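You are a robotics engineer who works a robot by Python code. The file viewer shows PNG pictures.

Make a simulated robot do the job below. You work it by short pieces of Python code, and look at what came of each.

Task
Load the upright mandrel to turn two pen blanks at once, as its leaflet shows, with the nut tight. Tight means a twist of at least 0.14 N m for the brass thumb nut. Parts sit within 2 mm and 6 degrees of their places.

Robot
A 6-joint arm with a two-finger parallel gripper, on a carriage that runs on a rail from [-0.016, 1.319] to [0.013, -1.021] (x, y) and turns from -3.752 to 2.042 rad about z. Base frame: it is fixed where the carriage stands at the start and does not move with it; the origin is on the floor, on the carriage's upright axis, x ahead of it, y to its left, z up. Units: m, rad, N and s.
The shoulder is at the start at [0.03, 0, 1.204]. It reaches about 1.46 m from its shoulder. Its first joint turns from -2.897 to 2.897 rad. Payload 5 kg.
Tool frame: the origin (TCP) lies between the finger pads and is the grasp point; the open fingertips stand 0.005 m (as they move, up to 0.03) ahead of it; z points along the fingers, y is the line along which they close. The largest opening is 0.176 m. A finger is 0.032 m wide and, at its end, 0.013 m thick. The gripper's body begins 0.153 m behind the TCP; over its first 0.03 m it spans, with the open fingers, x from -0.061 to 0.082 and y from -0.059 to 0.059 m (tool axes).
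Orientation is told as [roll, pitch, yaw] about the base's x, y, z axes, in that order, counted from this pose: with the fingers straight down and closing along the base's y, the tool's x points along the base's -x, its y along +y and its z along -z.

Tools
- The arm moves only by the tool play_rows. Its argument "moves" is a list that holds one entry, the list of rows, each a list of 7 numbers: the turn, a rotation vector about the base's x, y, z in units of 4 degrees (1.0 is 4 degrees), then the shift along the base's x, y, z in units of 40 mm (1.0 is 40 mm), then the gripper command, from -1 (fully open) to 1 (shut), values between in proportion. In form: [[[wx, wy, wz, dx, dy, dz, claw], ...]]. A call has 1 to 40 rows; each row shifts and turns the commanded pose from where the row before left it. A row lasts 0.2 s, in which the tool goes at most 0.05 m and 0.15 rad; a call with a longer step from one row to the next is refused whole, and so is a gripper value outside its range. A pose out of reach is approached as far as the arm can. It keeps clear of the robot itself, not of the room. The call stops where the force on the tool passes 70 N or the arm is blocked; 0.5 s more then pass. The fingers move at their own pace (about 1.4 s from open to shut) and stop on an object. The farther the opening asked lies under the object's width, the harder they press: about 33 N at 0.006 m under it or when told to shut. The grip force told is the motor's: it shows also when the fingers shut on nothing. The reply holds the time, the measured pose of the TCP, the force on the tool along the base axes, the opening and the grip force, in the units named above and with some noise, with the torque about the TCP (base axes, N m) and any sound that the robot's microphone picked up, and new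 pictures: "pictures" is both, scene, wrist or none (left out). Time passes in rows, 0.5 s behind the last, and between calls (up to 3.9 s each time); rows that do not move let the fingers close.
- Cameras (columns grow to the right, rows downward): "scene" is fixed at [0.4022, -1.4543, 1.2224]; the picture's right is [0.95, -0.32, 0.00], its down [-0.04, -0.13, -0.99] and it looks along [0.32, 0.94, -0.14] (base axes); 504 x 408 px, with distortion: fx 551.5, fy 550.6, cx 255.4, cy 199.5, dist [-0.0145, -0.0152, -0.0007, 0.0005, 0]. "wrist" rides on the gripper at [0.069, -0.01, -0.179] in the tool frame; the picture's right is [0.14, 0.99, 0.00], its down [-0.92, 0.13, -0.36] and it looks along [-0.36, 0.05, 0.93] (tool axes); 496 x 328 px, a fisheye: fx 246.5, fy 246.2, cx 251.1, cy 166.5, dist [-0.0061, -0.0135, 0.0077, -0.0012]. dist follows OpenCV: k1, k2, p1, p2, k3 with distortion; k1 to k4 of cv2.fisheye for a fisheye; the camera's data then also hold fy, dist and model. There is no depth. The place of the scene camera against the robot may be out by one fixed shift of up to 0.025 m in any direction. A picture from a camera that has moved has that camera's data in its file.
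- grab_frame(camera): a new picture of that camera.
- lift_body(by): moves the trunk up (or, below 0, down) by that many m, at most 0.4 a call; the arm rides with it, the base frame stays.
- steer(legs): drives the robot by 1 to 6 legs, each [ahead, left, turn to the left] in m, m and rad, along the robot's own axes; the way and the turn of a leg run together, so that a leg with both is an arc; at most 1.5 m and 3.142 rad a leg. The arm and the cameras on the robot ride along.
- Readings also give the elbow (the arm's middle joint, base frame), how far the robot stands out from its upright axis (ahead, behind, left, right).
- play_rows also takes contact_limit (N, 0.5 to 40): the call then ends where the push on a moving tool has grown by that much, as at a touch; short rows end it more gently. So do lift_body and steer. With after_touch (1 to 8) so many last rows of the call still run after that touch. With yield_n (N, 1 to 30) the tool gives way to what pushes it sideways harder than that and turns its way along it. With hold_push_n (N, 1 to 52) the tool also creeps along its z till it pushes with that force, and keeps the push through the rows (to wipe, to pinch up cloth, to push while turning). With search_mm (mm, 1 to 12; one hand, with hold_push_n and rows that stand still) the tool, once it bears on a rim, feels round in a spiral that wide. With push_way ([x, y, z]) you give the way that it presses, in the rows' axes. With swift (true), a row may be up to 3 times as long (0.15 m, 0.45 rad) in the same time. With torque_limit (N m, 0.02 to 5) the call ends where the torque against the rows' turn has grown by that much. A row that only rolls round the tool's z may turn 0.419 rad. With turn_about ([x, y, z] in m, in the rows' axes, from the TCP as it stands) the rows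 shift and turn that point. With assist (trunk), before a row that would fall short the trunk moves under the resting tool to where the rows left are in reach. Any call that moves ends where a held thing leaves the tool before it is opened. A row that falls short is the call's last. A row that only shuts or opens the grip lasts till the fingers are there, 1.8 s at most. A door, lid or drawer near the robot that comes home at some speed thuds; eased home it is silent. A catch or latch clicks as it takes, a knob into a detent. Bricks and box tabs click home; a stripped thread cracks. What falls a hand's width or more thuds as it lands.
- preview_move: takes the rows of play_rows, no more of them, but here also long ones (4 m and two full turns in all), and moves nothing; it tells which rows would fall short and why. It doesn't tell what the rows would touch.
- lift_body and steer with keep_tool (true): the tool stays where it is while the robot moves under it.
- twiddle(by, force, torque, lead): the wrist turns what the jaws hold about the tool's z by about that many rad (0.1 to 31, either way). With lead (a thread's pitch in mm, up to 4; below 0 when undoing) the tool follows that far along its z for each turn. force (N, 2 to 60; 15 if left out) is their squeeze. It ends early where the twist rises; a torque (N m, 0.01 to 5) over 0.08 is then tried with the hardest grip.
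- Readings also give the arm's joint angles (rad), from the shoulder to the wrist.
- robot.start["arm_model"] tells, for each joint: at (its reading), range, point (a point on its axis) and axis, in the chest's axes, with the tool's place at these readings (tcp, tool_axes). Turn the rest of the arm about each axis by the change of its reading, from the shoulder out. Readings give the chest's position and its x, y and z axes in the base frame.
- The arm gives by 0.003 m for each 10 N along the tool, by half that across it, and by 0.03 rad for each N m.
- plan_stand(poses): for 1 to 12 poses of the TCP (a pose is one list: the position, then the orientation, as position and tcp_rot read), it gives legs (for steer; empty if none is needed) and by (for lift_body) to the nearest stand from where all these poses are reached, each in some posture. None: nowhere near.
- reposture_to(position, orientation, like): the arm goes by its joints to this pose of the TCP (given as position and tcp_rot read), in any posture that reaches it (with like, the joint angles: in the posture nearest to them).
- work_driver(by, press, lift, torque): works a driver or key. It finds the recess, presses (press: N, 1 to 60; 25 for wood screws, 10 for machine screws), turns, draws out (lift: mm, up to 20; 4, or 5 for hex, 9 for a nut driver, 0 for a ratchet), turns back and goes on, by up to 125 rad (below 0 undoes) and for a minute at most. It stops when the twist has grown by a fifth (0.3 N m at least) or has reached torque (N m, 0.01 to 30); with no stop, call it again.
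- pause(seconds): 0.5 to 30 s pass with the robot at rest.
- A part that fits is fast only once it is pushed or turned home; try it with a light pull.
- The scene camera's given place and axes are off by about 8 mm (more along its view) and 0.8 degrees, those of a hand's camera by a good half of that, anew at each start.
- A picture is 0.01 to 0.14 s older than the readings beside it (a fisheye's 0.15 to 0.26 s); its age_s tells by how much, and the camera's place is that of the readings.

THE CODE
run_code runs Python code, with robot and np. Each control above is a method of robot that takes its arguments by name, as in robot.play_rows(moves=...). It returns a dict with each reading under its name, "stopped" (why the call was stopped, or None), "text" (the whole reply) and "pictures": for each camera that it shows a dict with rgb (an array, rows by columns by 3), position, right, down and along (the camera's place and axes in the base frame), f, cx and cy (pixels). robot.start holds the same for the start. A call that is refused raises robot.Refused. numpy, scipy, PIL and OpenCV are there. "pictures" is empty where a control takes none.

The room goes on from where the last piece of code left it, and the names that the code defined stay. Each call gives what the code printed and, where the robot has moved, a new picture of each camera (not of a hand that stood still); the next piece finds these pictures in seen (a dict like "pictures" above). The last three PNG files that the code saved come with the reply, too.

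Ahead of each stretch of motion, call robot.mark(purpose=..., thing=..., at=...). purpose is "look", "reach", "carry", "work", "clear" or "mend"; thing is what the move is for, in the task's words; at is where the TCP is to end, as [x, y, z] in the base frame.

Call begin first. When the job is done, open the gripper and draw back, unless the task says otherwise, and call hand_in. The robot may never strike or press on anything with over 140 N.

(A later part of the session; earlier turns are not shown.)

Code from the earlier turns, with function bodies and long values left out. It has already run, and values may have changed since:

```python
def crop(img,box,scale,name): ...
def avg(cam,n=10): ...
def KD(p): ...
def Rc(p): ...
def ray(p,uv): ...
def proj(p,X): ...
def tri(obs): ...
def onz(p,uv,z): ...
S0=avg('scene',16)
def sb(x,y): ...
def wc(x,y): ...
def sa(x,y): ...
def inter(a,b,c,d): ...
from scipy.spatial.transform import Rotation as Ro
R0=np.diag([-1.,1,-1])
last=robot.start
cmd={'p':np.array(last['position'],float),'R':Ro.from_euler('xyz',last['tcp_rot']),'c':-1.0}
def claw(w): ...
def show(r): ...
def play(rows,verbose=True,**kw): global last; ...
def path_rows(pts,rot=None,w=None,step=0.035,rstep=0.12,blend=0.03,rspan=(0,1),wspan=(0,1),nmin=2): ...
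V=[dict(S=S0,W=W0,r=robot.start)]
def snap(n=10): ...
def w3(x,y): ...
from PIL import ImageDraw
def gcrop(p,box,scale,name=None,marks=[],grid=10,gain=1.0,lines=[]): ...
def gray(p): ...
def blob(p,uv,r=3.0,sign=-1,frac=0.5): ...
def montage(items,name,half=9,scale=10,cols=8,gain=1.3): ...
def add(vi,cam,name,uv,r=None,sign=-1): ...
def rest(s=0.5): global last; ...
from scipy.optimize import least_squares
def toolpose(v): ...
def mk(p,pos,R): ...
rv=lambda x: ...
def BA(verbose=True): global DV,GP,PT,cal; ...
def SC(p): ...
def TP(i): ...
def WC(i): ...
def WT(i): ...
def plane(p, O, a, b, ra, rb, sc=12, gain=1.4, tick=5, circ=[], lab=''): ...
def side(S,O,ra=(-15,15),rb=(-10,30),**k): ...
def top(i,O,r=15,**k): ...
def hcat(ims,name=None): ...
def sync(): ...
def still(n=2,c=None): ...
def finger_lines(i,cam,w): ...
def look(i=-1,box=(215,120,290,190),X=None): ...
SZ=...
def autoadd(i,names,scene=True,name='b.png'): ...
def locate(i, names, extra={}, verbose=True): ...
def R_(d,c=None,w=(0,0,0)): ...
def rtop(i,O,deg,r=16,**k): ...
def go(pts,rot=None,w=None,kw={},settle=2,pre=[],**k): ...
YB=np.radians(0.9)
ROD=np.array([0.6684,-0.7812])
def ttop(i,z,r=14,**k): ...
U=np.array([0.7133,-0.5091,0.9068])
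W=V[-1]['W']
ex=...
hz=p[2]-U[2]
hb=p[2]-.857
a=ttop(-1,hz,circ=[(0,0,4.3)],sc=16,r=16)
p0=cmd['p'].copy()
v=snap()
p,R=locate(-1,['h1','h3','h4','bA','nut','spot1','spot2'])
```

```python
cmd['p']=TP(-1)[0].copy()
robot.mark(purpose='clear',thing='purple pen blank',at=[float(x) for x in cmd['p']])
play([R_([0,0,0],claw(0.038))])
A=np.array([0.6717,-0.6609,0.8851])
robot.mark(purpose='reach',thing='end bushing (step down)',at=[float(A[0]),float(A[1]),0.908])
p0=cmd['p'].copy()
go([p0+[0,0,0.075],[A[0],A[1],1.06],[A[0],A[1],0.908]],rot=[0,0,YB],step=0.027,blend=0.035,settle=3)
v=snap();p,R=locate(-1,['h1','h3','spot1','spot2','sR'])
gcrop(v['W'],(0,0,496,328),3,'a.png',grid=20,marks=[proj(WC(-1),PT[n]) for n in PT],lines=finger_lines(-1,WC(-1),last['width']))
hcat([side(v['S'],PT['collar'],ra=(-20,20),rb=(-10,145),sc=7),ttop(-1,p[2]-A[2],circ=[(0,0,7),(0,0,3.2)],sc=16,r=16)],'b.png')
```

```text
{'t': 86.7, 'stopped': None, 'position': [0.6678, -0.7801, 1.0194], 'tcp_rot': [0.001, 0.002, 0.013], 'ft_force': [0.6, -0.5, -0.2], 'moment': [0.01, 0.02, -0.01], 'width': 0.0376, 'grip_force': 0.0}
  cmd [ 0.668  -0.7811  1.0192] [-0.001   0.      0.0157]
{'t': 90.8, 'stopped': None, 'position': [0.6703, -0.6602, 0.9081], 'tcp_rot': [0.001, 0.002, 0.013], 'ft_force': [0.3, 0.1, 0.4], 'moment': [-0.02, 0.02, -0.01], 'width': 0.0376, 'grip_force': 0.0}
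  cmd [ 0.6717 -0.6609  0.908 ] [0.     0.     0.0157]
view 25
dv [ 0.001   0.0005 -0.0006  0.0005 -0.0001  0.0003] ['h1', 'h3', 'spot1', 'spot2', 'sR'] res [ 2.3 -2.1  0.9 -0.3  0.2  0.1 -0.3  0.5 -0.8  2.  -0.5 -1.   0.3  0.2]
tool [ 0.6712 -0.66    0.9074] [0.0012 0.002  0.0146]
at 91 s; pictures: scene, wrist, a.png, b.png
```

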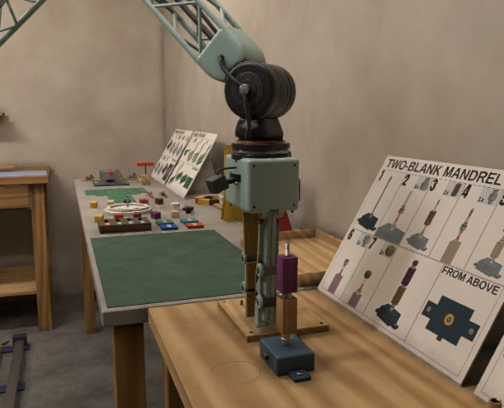

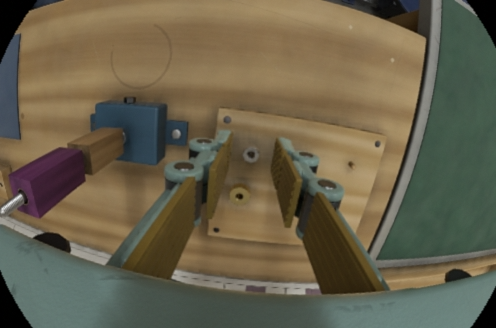

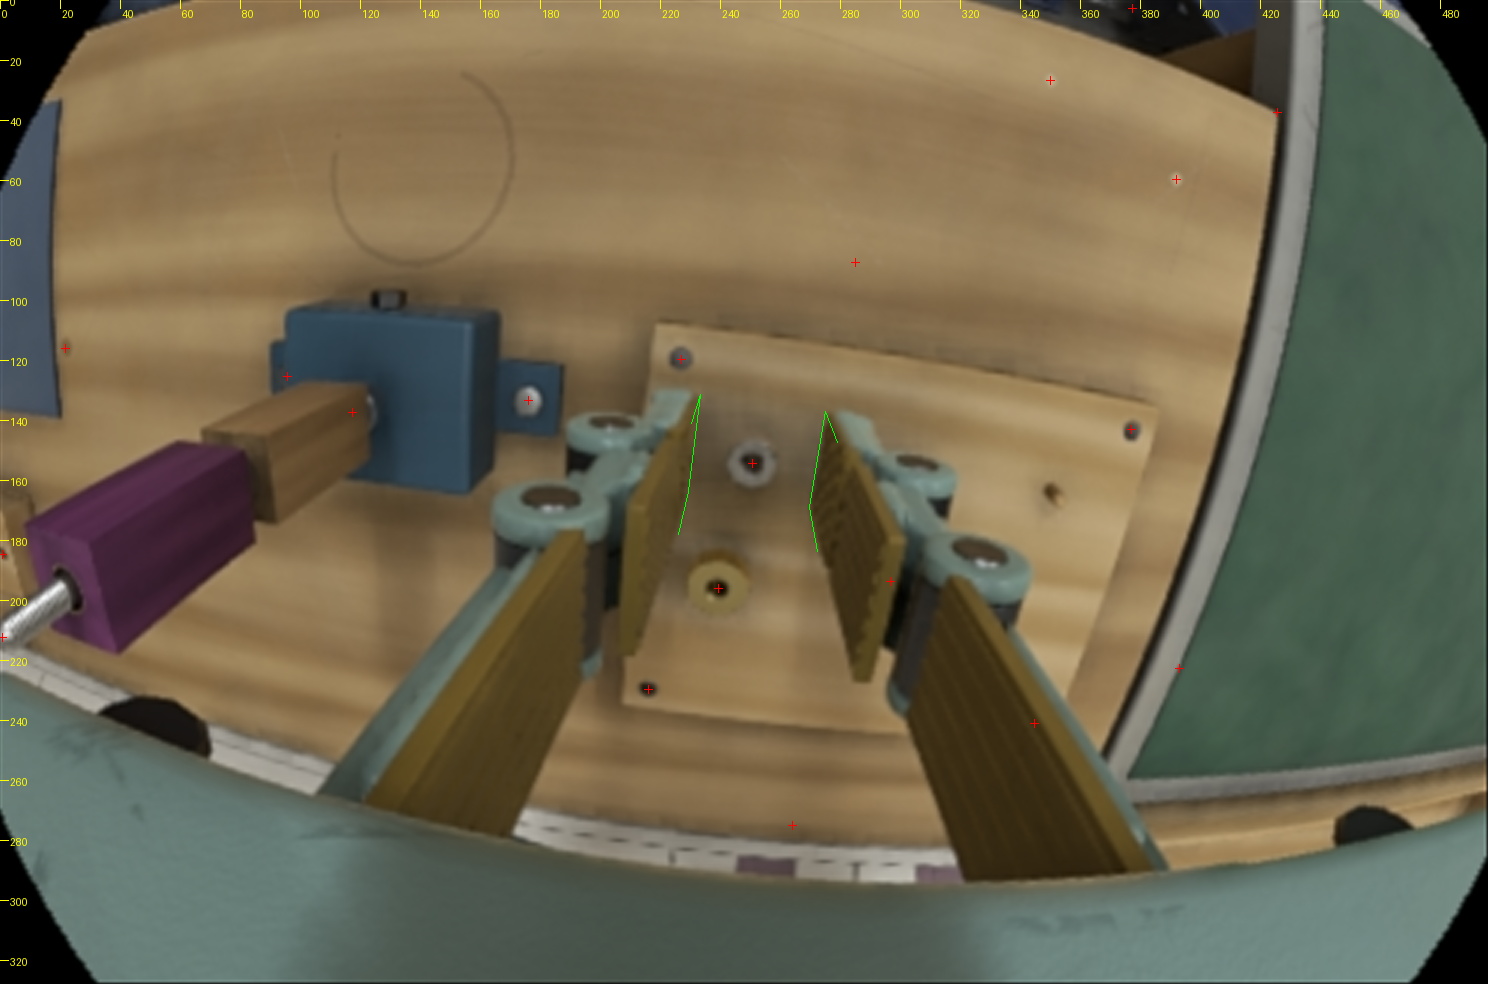

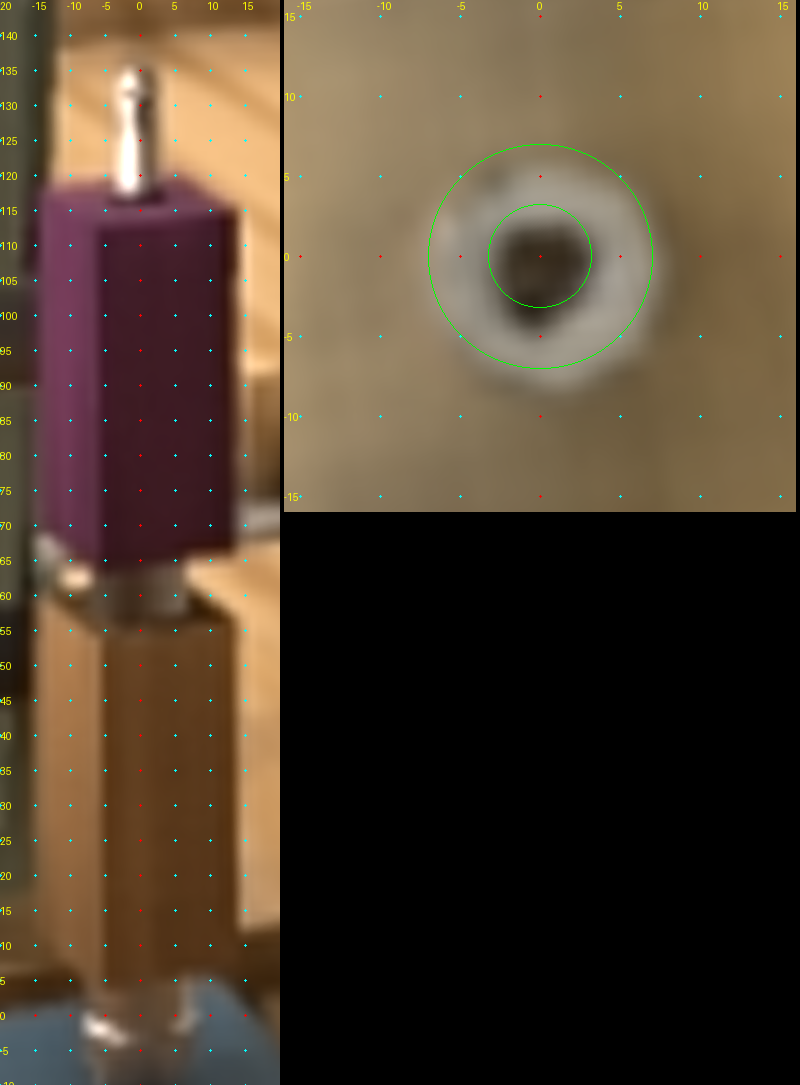

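```python
def sq(i,z,**k):
    im=rtop(i,[*ROD,z],0.9,r=18,sc=14,**k);d=ImageDraw.Draw(im);d.rectangle([7*14,7*14,29*14,29*14],outline=(0,255,0));return im
hcat([sq(25,.9553),sq(25,1.0133),sq(17,.9553)],'c.png')
cmd['p']=p.copy()
play([R_([0.0002,-0.0004,0.0002],claw(0.030)),R_([0.0001,-0.0004,0.0002],claw(0.024))]+[R_([0,0,0],claw(w)) for w in(0.019,0.015,0.010,0.004,0.004)])
v=snap();p,R=locate(-1,['h1','h3','spot1','spot2'])
hz=p[2]-A[2];hb=p[2]-.8685
a=ttop(-1,hz,circ=[(0,0,7),(0,0,3.2)],sc=16,r=16)
assert 0.011<last['width']<0.016 and last['grip_force']>20
robot.mark(purpose='carry',thing='end bushing onto the mandrel',at=[0.6684,-0.7812,1.046])
cmd['p']=p.copy();p0=p.copy()
go([p0+[0,0,0.08],[0.669,-0.715,1.098],[*ROD,1.096],[*ROD,1.0755]],step=0.025,blend=0.04,settle=3)
v=snap();p,R=locate(-1,['h1','h3','h4','spot1','spot2','sL','sR','nut'])
print('bore-tip',p+R@np.array([0,0,hb])-[*ROD,1.0307],hb)
look();hcat([a,ttop(-1,hz,circ=[(0,0,7),(0,0,3.2)],sc=16,r=16)],'b.png')
```

```text
{'t': 93.2, 'stopped': None, 'position': [0.6705, -0.6615, 0.9068], 'tcp_rot': [0.001, 0.002, 0.013], 'ft_force': [-0.9, 0.2, 0.1], 'moment': [-0.01, 0.0, 0.01], 'width': 0.0138, 'grip_force': 32.7}
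  cmd [ 0.6715 -0.6608  0.9078] [0.     0.     0.0157]
view 26
dv [ 0.      0.0003 -0.0011 -0.0001 -0.0002 -0.0003] ['h1', 'h3', 'spot1', 'spot2'] res [ 0.4 -2.2 -0.1  0.  -0.1  0.2 -0.1  0.2 -0.5 -0.2  0.4  0.3]
tool [ 0.6719 -0.661   0.9074] [0.0023 0.0013 0.0161]
{'t': 96.9, 'stopped': None, 'position': [0.6669, -0.7821, 1.0773], 'tcp_rot': [0.001, 0.002, 0.013], 'ft_force': [-0.7, -0.2, -0.5], 'moment': [0.01, -0.04, 0.03], 'width': 0.0138, 'grip_force': 32.2}
  cmd [ 0.6684 -0.7812  1.0755] [0.     0.     0.0157]
view 27
dv [ 0.0018  0.0001 -0.0005  0.0004 -0.0015  0.0004] ['h1', 'h3', 'h4', 'spot1', 'spot2', 'sL', 'sR', 'nut'] res [ 0.7 -2.2  0.5  0.3  0.1  0.5 -0.3 -0.6 -0.2  0.1 -1.7  0.4  0.1  0.8 -0.  -0.4  0.  -0.5 -0.   0.1]
tool [ 0.668  -0.7824  1.0761] [0.0009 0.0012 0.0152]
bore-tip [-0.00046961 -0.00114638  0.00641242] 0.03894619552473122
tool [ 0.668  -0.7824  1.0761] [0.0009 0.0012 0.0152]
at 97 s; pictures: scene, wrist, c.png, a.png, b.png
```

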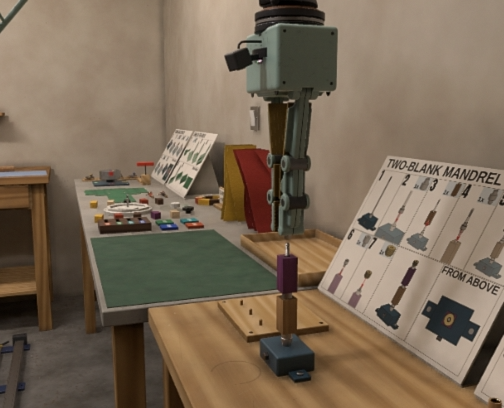

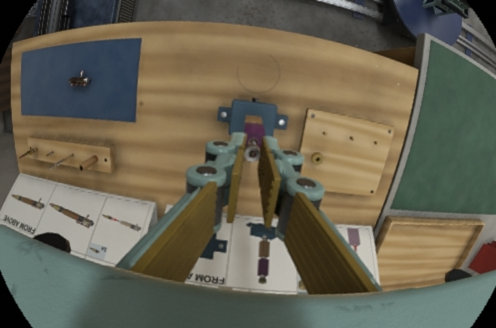

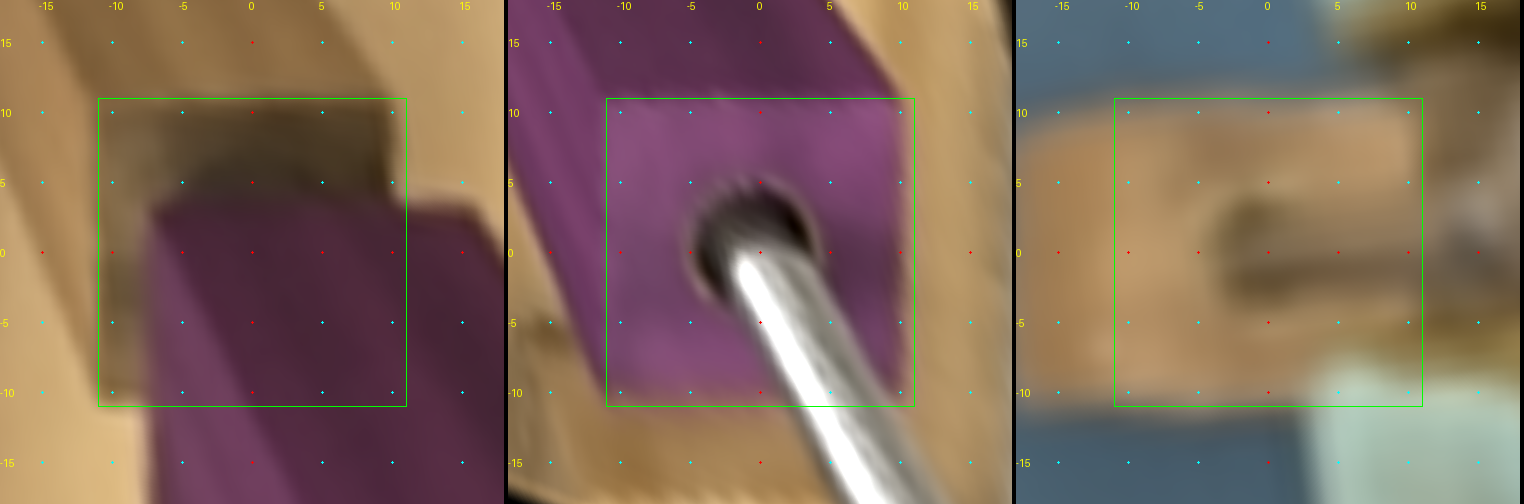

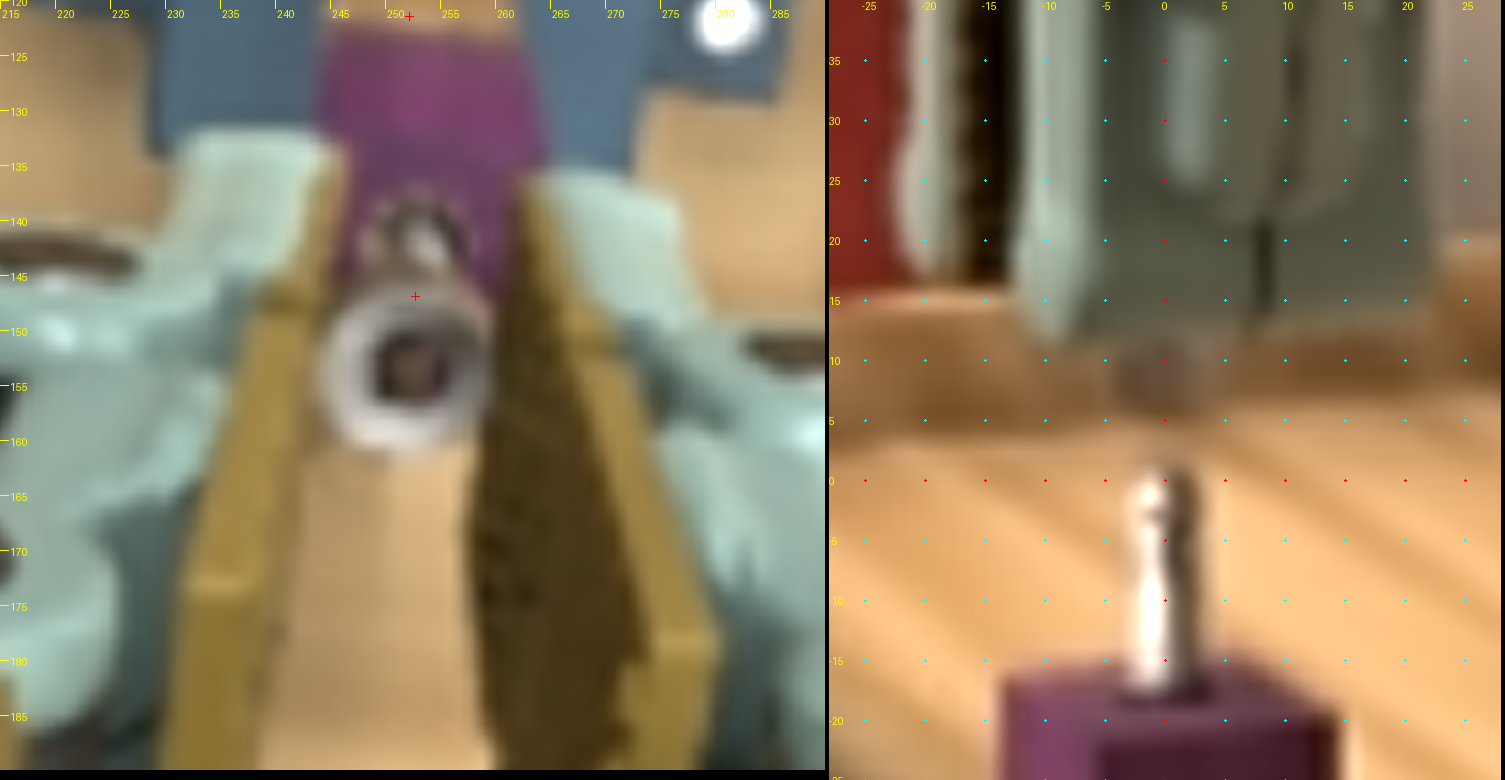

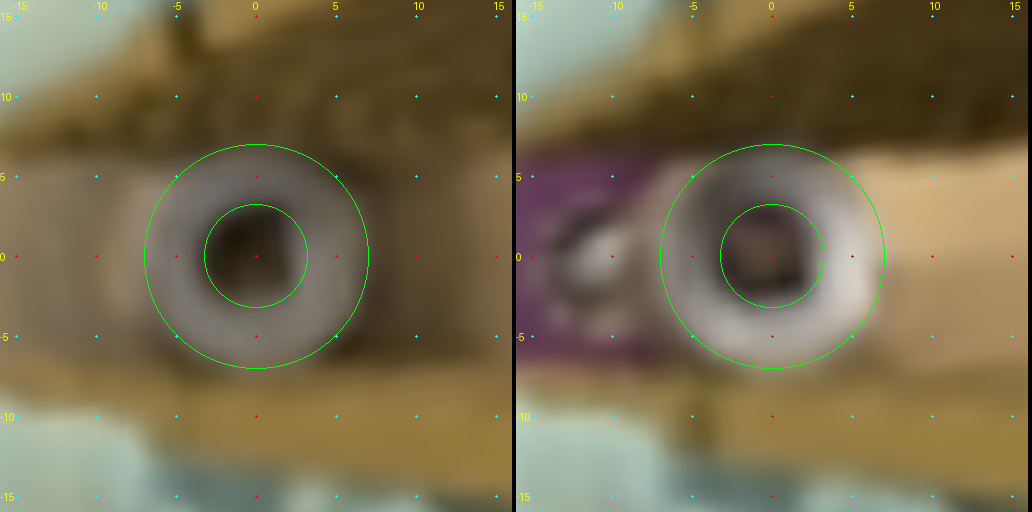

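```python
cmd['p']=p.copy()
play([R_([0.0003,0.0005,-0.001]),R_([0.0002,0.0004,-0.001])]+[R_([0,0,-0.0015])]*5+[R_([0,0,-0.0025])]*5+[R_([0,0,-0.0012])]*13,contact_limit=9)
snap();p,R=locate(-1,['h1','h3','h4','nut','spot1','spot2']);look()
```

```text
{'t': 102.5, 'stopped': "stopped in row 25: the force on the tool changed by as much as was asked; the commanded pose now lies on the row's line, as far along as the tool got", 'position': [0.6686, -0.7809, 1.0453], 'tcp_rot': [0.001, 0.002, 0.013], 'ft_force': [-0.9, -1.3, 0.0], 'moment': [-0.08, 0.02, -0.02], 'width': 0.0138, 'grip_force': 33.0}
  cmd [ 0.6685 -0.7815  1.0385] [0.     0.     0.0157]
view 28
dv [ 0.0002  0.0003 -0.0009  0.0007  0.0005  0.0001] ['h1', 'h3', 'h4', 'nut', 'spot1', 'spot2'] res [ 0.8 -1.4  0.4  0.2 -0.3  0.1  0.2  0.2 -0.4 -0.7 -0.   0.5  0.  -0.  -0.2 -0.2]
tool [ 0.6688 -0.7814  1.0443] [0.0018 0.0021 0.0156]
tool [ 0.6688 -0.7814  1.0443] [0.0018 0.0021 0.0156]
at 102 s; pictures: scene, wrist, a.png
```

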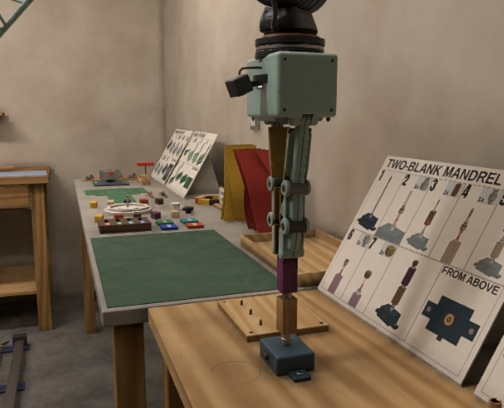

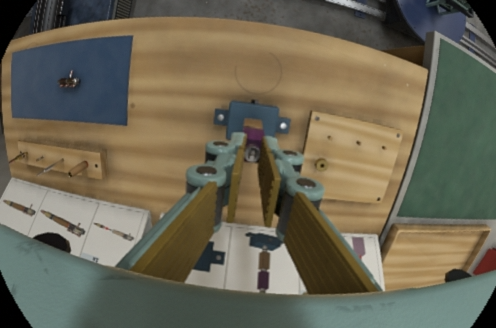

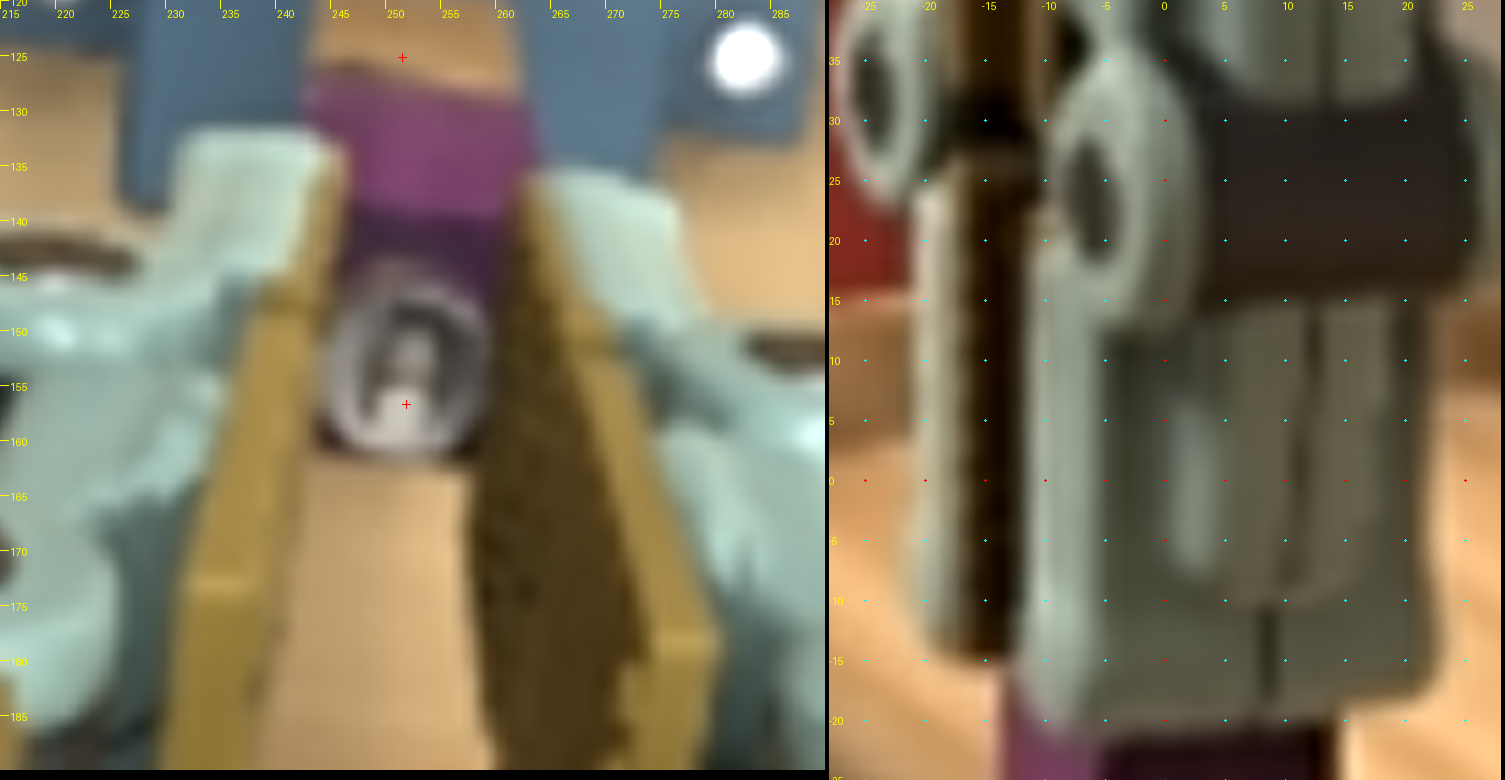

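```python
cmd['p']=TP(-1)[0].copy()
robot.mark(purpose='clear',thing='end bushing',at=[float(x) for x in cmd['p']])
play([R_([0,0,0],claw(0.0195))])
N=np.array([0.7153,-0.6653,0.8819])
robot.mark(purpose='reach',thing='brass thumb nut',at=[float(N[0]),float(N[1]),0.9025])
p0=cmd['p'].copy()
go([p0+[0,0,0.048],[N[0],N[1],1.055],[N[0],N[1],0.9028]],rot=[0,0,YB],w=0.038,wspan=(0.03,0.3),step=0.027,blend=0.03,settle=3)
v=snap();p,R=locate(-1,['h1','h3','sR'])
gcrop(v['W'],(0,0,496,328),3,'a.png',grid=20,marks=[proj(WC(-1),PT[n]) for n in PT],lines=finger_lines(-1,WC(-1),last['width']))
hcat([side(v['S'],PT['collar'],ra=(-20,20),rb=(-10,145),sc=7),ttop(-1,p[2]-N[2],circ=[(0,0,10),(0,0,3)],sc=16,r=16)],'b.png')
```

```text
{'t': 103.0, 'stopped': None, 'position': [0.6711, -0.7792, 1.0455], 'tcp_rot': [0.0, 0.003, 0.013], 'ft_force': [0.2, 0.6, 0.6], 'moment': [0.0, -0.03, 0.0], 'width': 0.0191, 'grip_force': 0.0}
  cmd [ 0.6688 -0.7814  1.0443] [0.     0.     0.0157]
{'t': 107.0, 'stopped': None, 'position': [0.7153, -0.6633, 0.9037], 'tcp_rot': [0.0, 0.002, 0.014], 'ft_force': [-0.8, 0.0, -0.6], 'moment': [0.03, 0.01, 0.0], 'width': 0.038, 'grip_force': 0.1}
  cmd [ 0.7153 -0.6653  0.9028] [0.     0.     0.0157]
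view 29
dv [ 0.001   0.0015 -0.0005  0.0003 -0.001  -0.0002] ['h3', 'sR'] res [ 0.5  0.3 -0.5  1.7  0.  -0.1  1.6 -0.5]
tool [ 0.7155 -0.6642  0.9036] [0.0016 0.0006 0.0157]
at 107 s; pictures: scene, wrist, a.png, b.png
```

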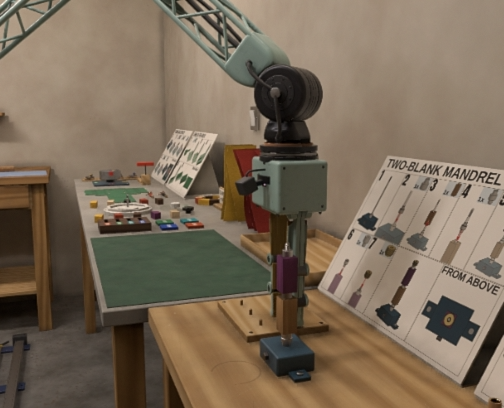

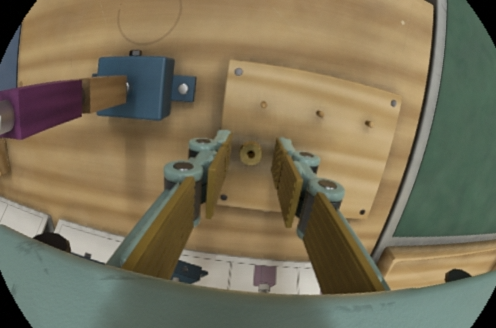

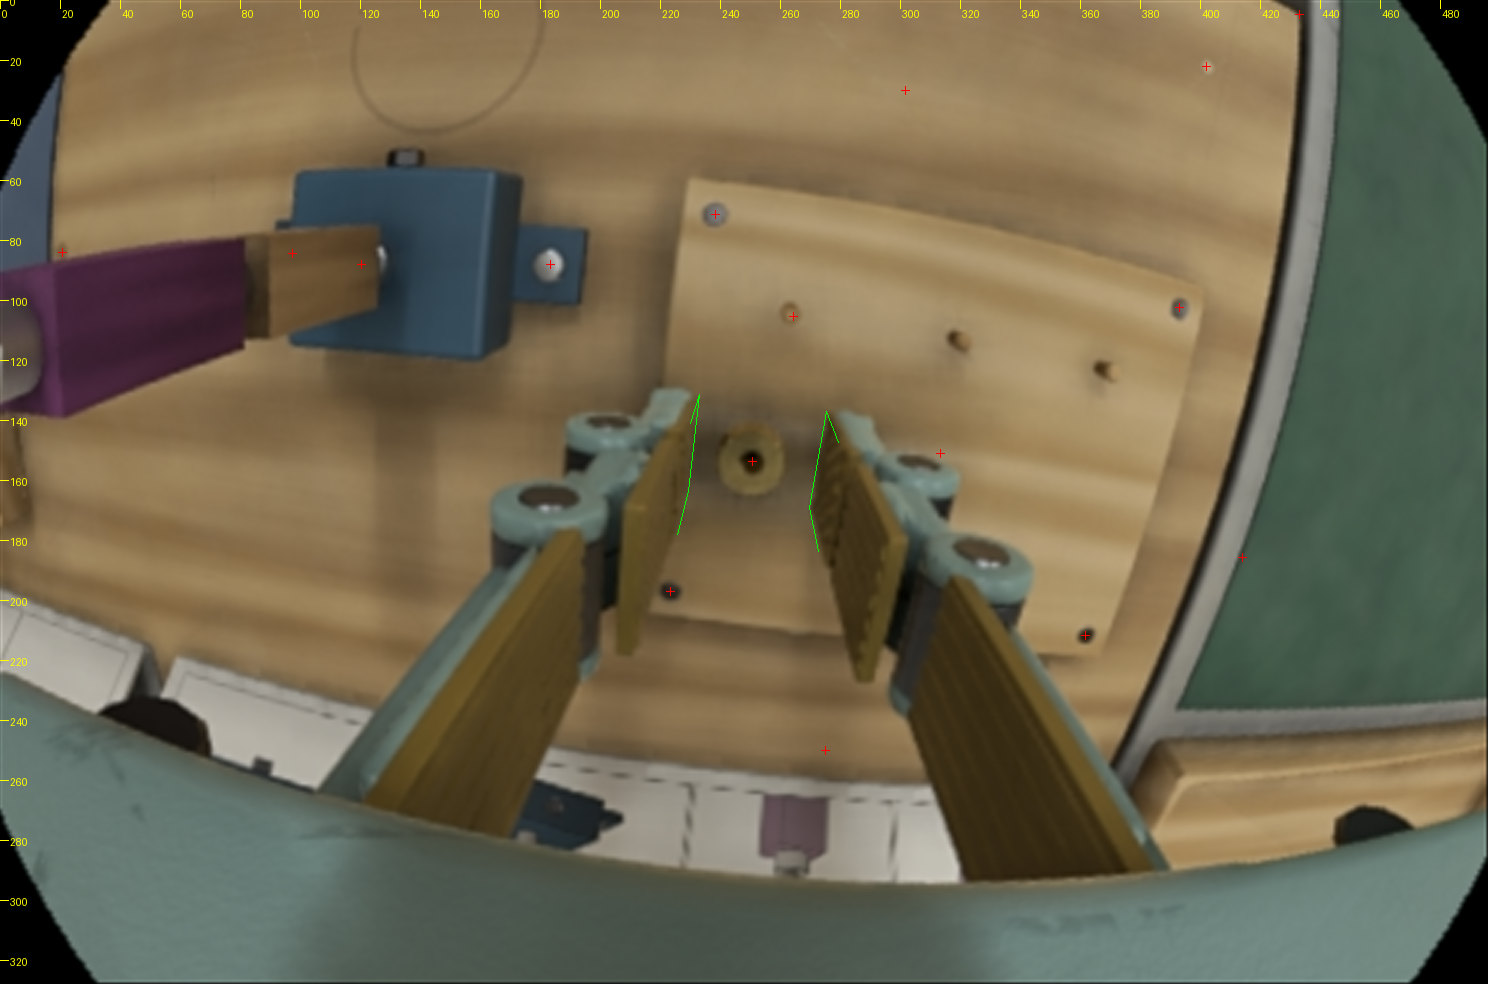

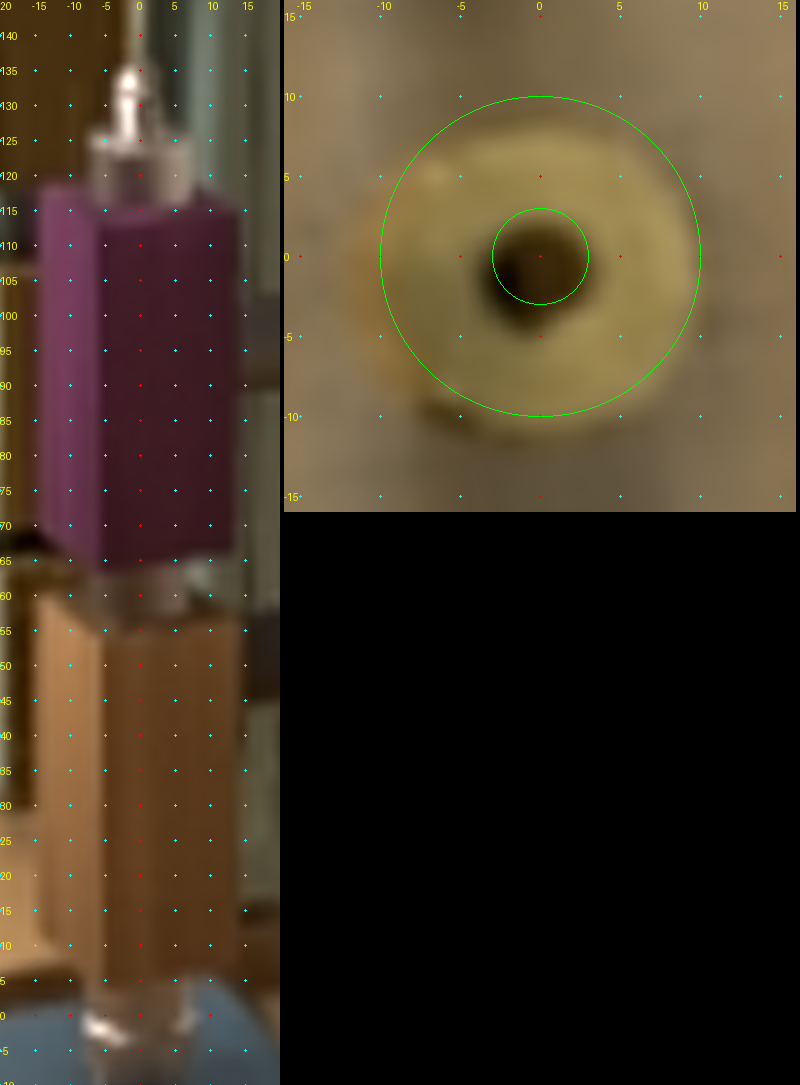

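```python
cmd['p']=p.copy()
play([R_([-0.0001,-0.0007,-0.001],claw(0.034)),R_([-0.0001,-0.0006,-0.001],claw(0.029))]+[R_([0,0,0],claw(w)) for w in(0.025,0.021,0.016,0.010,0.010)])
v=snap();p,R=locate(-1,['h1','h2','h3','h4','spot1'])
hz=p[2]-N[2];hb=p[2]-.8685
a=ttop(-1,hz,circ=[(0,0,10),(0,0,3)],sc=16,r=16)
assert 0.016<last['width']<0.022 and last['grip_force']>20
robot.mark(purpose='carry',thing='brass thumb nut onto the mandrel',at=[0.6684,-0.7812,1.063])
cmd['p']=p.copy();p0=p.copy()
rows=path_rows([p0+[0,0,0.08],[0.692,-0.715,1.094],[*ROD,1.092],[*ROD,1.0715]],rot=[0,0,1.9],step=0.025,rstep=0.14,blend=0.04,rspan=(0.08,0.93))
print(len(rows),robot.preview_move(moves=[[[float(x) for x in r] for r in rows]])['text'])
play(rows+still(3))
print(last['text'])
v=snap()
look();hcat([a,ttop(-1,hz,circ=[(0,0,10),(0,0,3)],sc=16,r=16)],'b.png')
gcrop(v['W'],(0,0,496,328),3,'c.png',grid=20,marks=[proj(WC(-1),PT[n]) for n in PT])
```

```text
{'t': 108.4, 'stopped': None, 'position': [0.7145, -0.665, 0.9012], 'tcp_rot': [0.0, 0.003, 0.014], 'ft_force': [-0.5, -0.4, 0.0], 'moment': [-0.03, -0.02, 0.0], 'width': 0.0202, 'grip_force': 31.0}
  cmd [ 0.7153 -0.6655  0.9016] [0.     0.     0.0157]
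view 30
dv [ 0.0005  0.0018  0.      0.0005 -0.0011 -0.0001] ['h3', 'h4', 'spot1'] res [ 0.9  0.2  0.   1.3 -0.6 -0.2 -0.3 -1.6  0.6  0.2]
tool [ 0.7153 -0.665   0.9006] [0.0015 0.0014 0.0159]
22 every row is in reach
{'t': 113.5, 'stopped': None, 'position': [0.6674, -0.7809, 1.0735], 'tcp_rot': [-0.002, 0.003, 1.901], 'ft_force': [-0.5, -1.0, 0.2], 'moment': [-0.02, 0.02, 0.01], 'width': 0.0202, 'grip_force': 30.9}
  cmd [ 0.6684 -0.7812  1.0715] [0.  0.  1.9]
t: 113.5
position: [0.6674, -0.7809, 1.0735]
tcp_rot: [-0.002, 0.003, 1.901]
ft_force: [-0.5, -1.0, 0.2]
mean force: [0.09, -0.01, 0.16]
moment: [-0.02, 0.02, 0.01]
width: 0.0202
grip_force: 30.9
joint angles: [0.887, 0.953, 0.0, 1.011, 0.002, 1.176, -2.789]
elbow: [0.3785, -0.4324, 1.541]
joints allow a turn about the tool's z of: [5.76, -0.175]
trunk travel left (down, up): [-0.171, 0.179]
robot x, y, heading: [-0.0011, -0.0013, -0.002]
stands out: [0.736, 0.247, 1.55, 1.253]
chest position: [-0.0005, -0.0003, 1.2032]
chest axes: [[1.0, 0.0, 0.0], [0.0, 1.0, 0.0], [0.0, 0.0, 1.0]]
view 31
tool [ 0.6667 -0.7833  1.0722] [-0.0017  0.0014  1.9022]
at 114 s; pictures: scene, wrist, a.png, b.png, c.png
```

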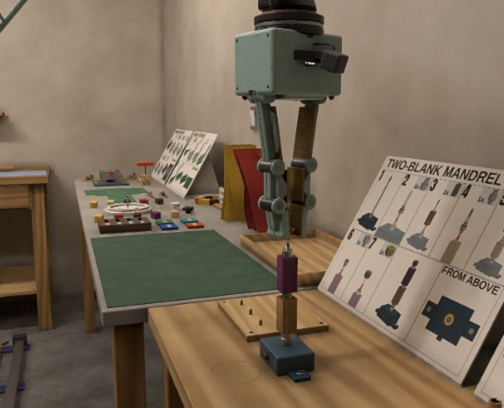

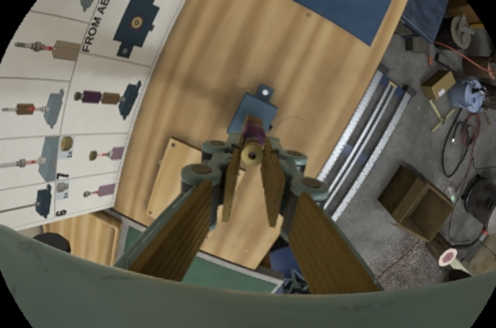

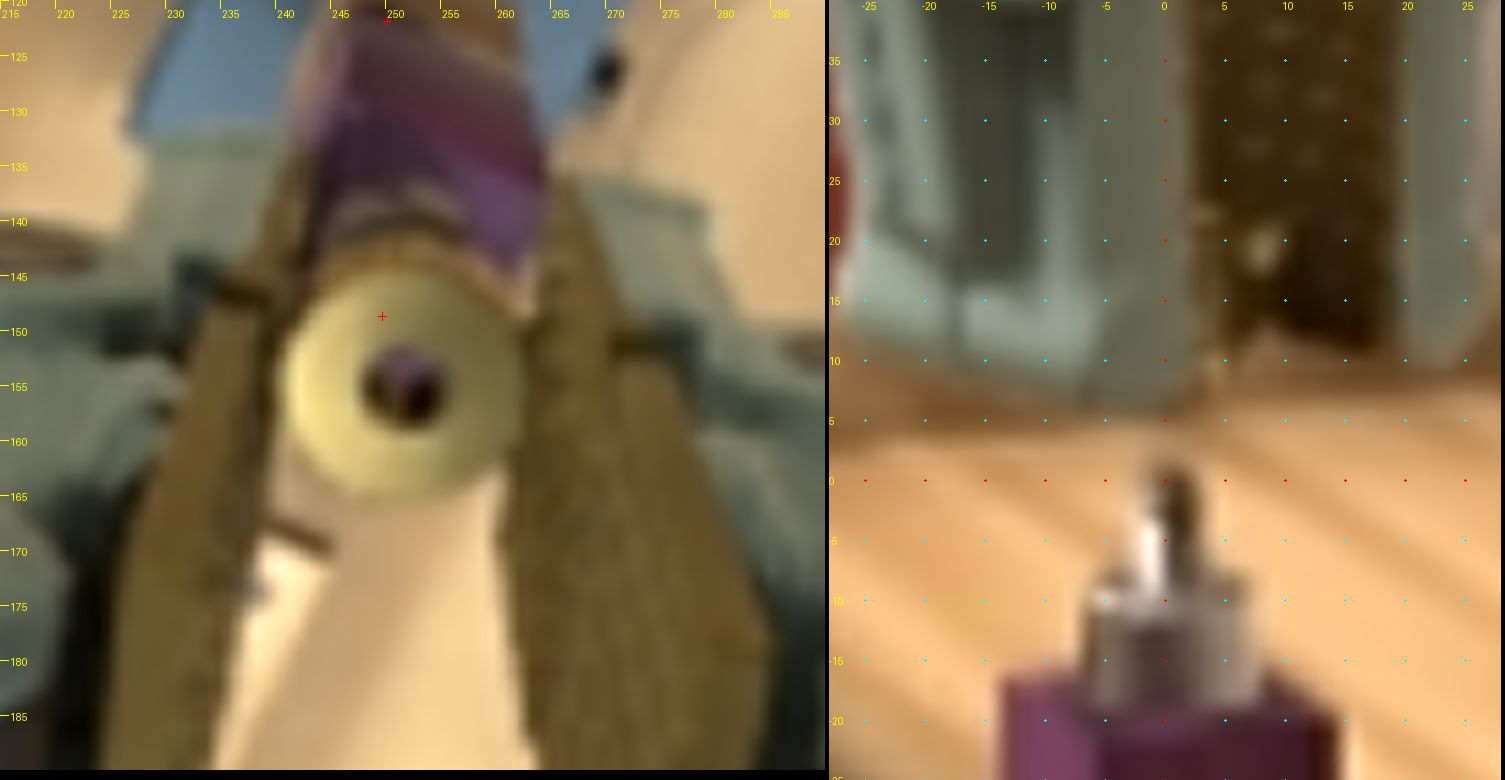

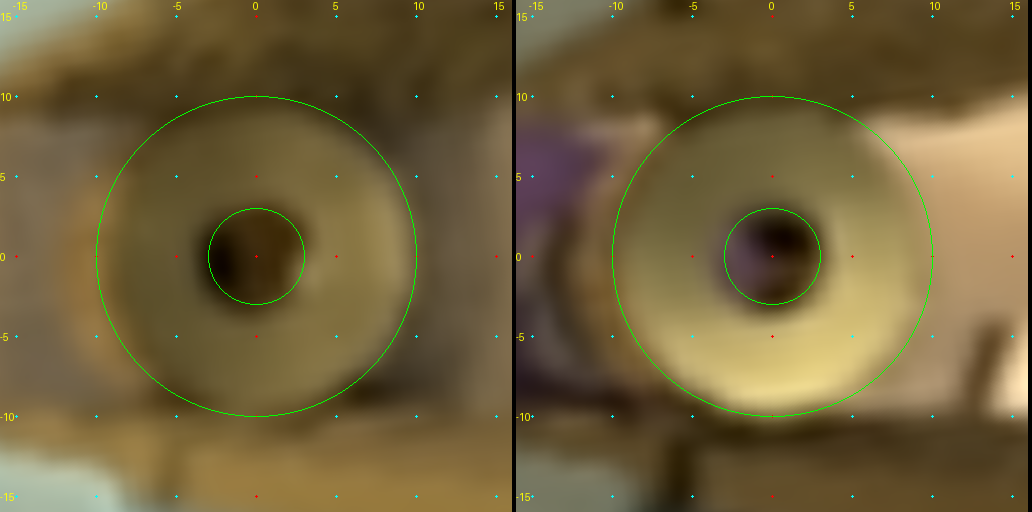

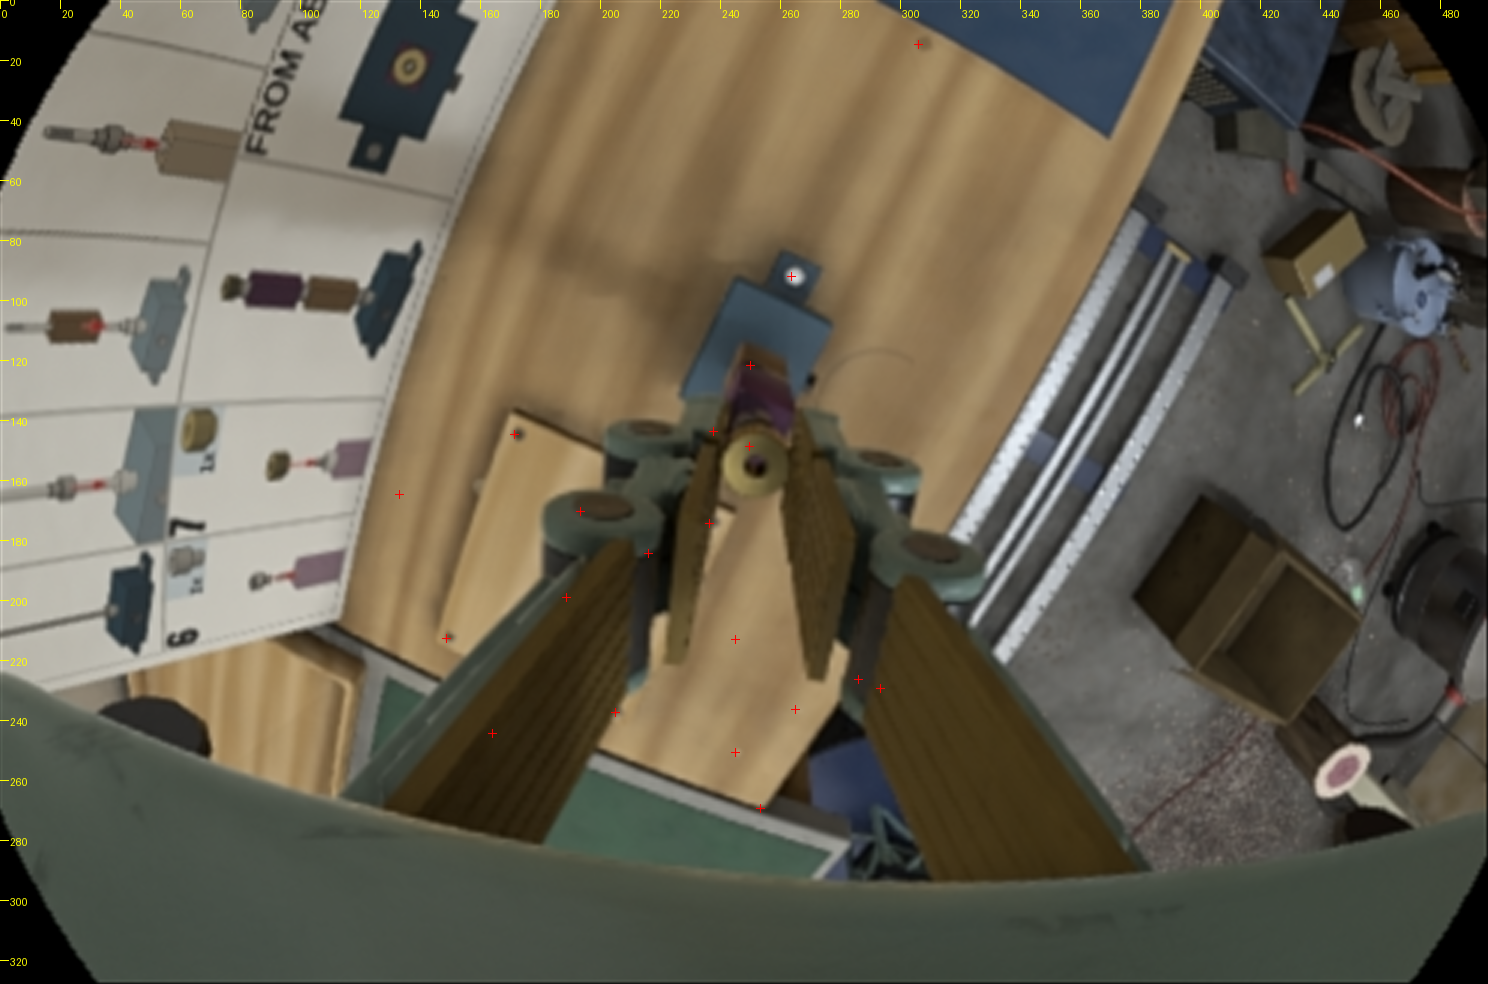

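```python
PT['g3']=PT['g1']*[1,-1,1];PT['g4']=PT['g2']*[1,-1,1]
SZ['dot']=(.003,-1)
def locate2(i,names,gs,show_=True):
    i%=len(V);DV.pop(i,None);c=WC(i);o={}
    for n in names:
        uv=proj(c,PT[n]);r=SZ[n][0]/np.linalg.norm(PT[n]-c['position'])*246+1.6
        b=np.array(blob(c,uv+[.7,0],r,SZ[n][1],frac=.4))
        if np.linalg.norm(b-uv)<3:o[n]=b
    p,R=TP(i);sc=SC(S0);og={n:np.array(blob(V[i]['S'],proj(sc,p+R@PT[n]),2.5)) for n in gs}
    def f(x):
        DV[i]=x;c=WC(i);p,R=TP(i)
        return np.r_[x[:3]/.002,x[3:]/.002,np.ravel([(proj(c,PT[n])-o[n])/.3 for n in o]),np.ravel([(proj(sc,p+R@PT[n])-og[n])/[1.,.25] for n in og])]
    s=least_squares(f,np.zeros(6),loss='soft_l1',x_scale=.001);e=f(s.x);p,R=TP(i)
    print('dv',s.x.round(4),list(o),'res',e[6:].round(1));print('tool',p.round(4),Ro.from_matrix(R@R0).as_euler('xyz').round(4))
    if show_: montage([(n,V[i]['W'],o[n]) for n in o]+[(n,V[i]['S'],og[n]) for n in og],'a.png')
    return p,R
p,R=locate2(-1,['sL','h2','h4','dot'],['g3','g4'])
sc=SC(S0);w=0.0202
caps=[proj(sc,p+R@np.array([-GP[3],sg*(GP[4]-.0194+w/2),GP[5]-.002])) for sg in(-1,1)]+[proj(sc,p+R@np.array([-GP[0],sg*(GP[1]-.0194+w/2),GP[2]-.002])) for sg in(-1,1)]+[proj(sc,p+R@np.array([0,w/2+.013,.027]))]
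gcrop(V[-1]['S'],(250,150,325,265),9,'b.png',marks=caps,lines=finger_lines(-1,sc,w),gain=1.5)
im=rtop(-1,[*ROD,.8841],0.9,r=55,sc=7);d=ImageDraw.Draw(im);d.rectangle([(55-27.5)*7,(55-34)*7,(55+27.5)*7,(55+34)*7],outline=(0,255,0))
hcat([sq(-1,1.0133,circ=[(0,0,7)]),im],'c.png')
```

```text
dv [ 0.0016  0.001  -0.0006  0.0029 -0.      0.0005] ['sL', 'h2', 'h4', 'dot'] res [ 0.7 -1.  -0.4 -0.3  0.   1.1 -0.5  1.1 -0.3 -0.3 -0.2  0.2]
tool [ 0.6683 -0.7823  1.0716] [-0.0026 -0.0013  1.9027]
at 114 s; pictures: a.png, b.png, c.png
```

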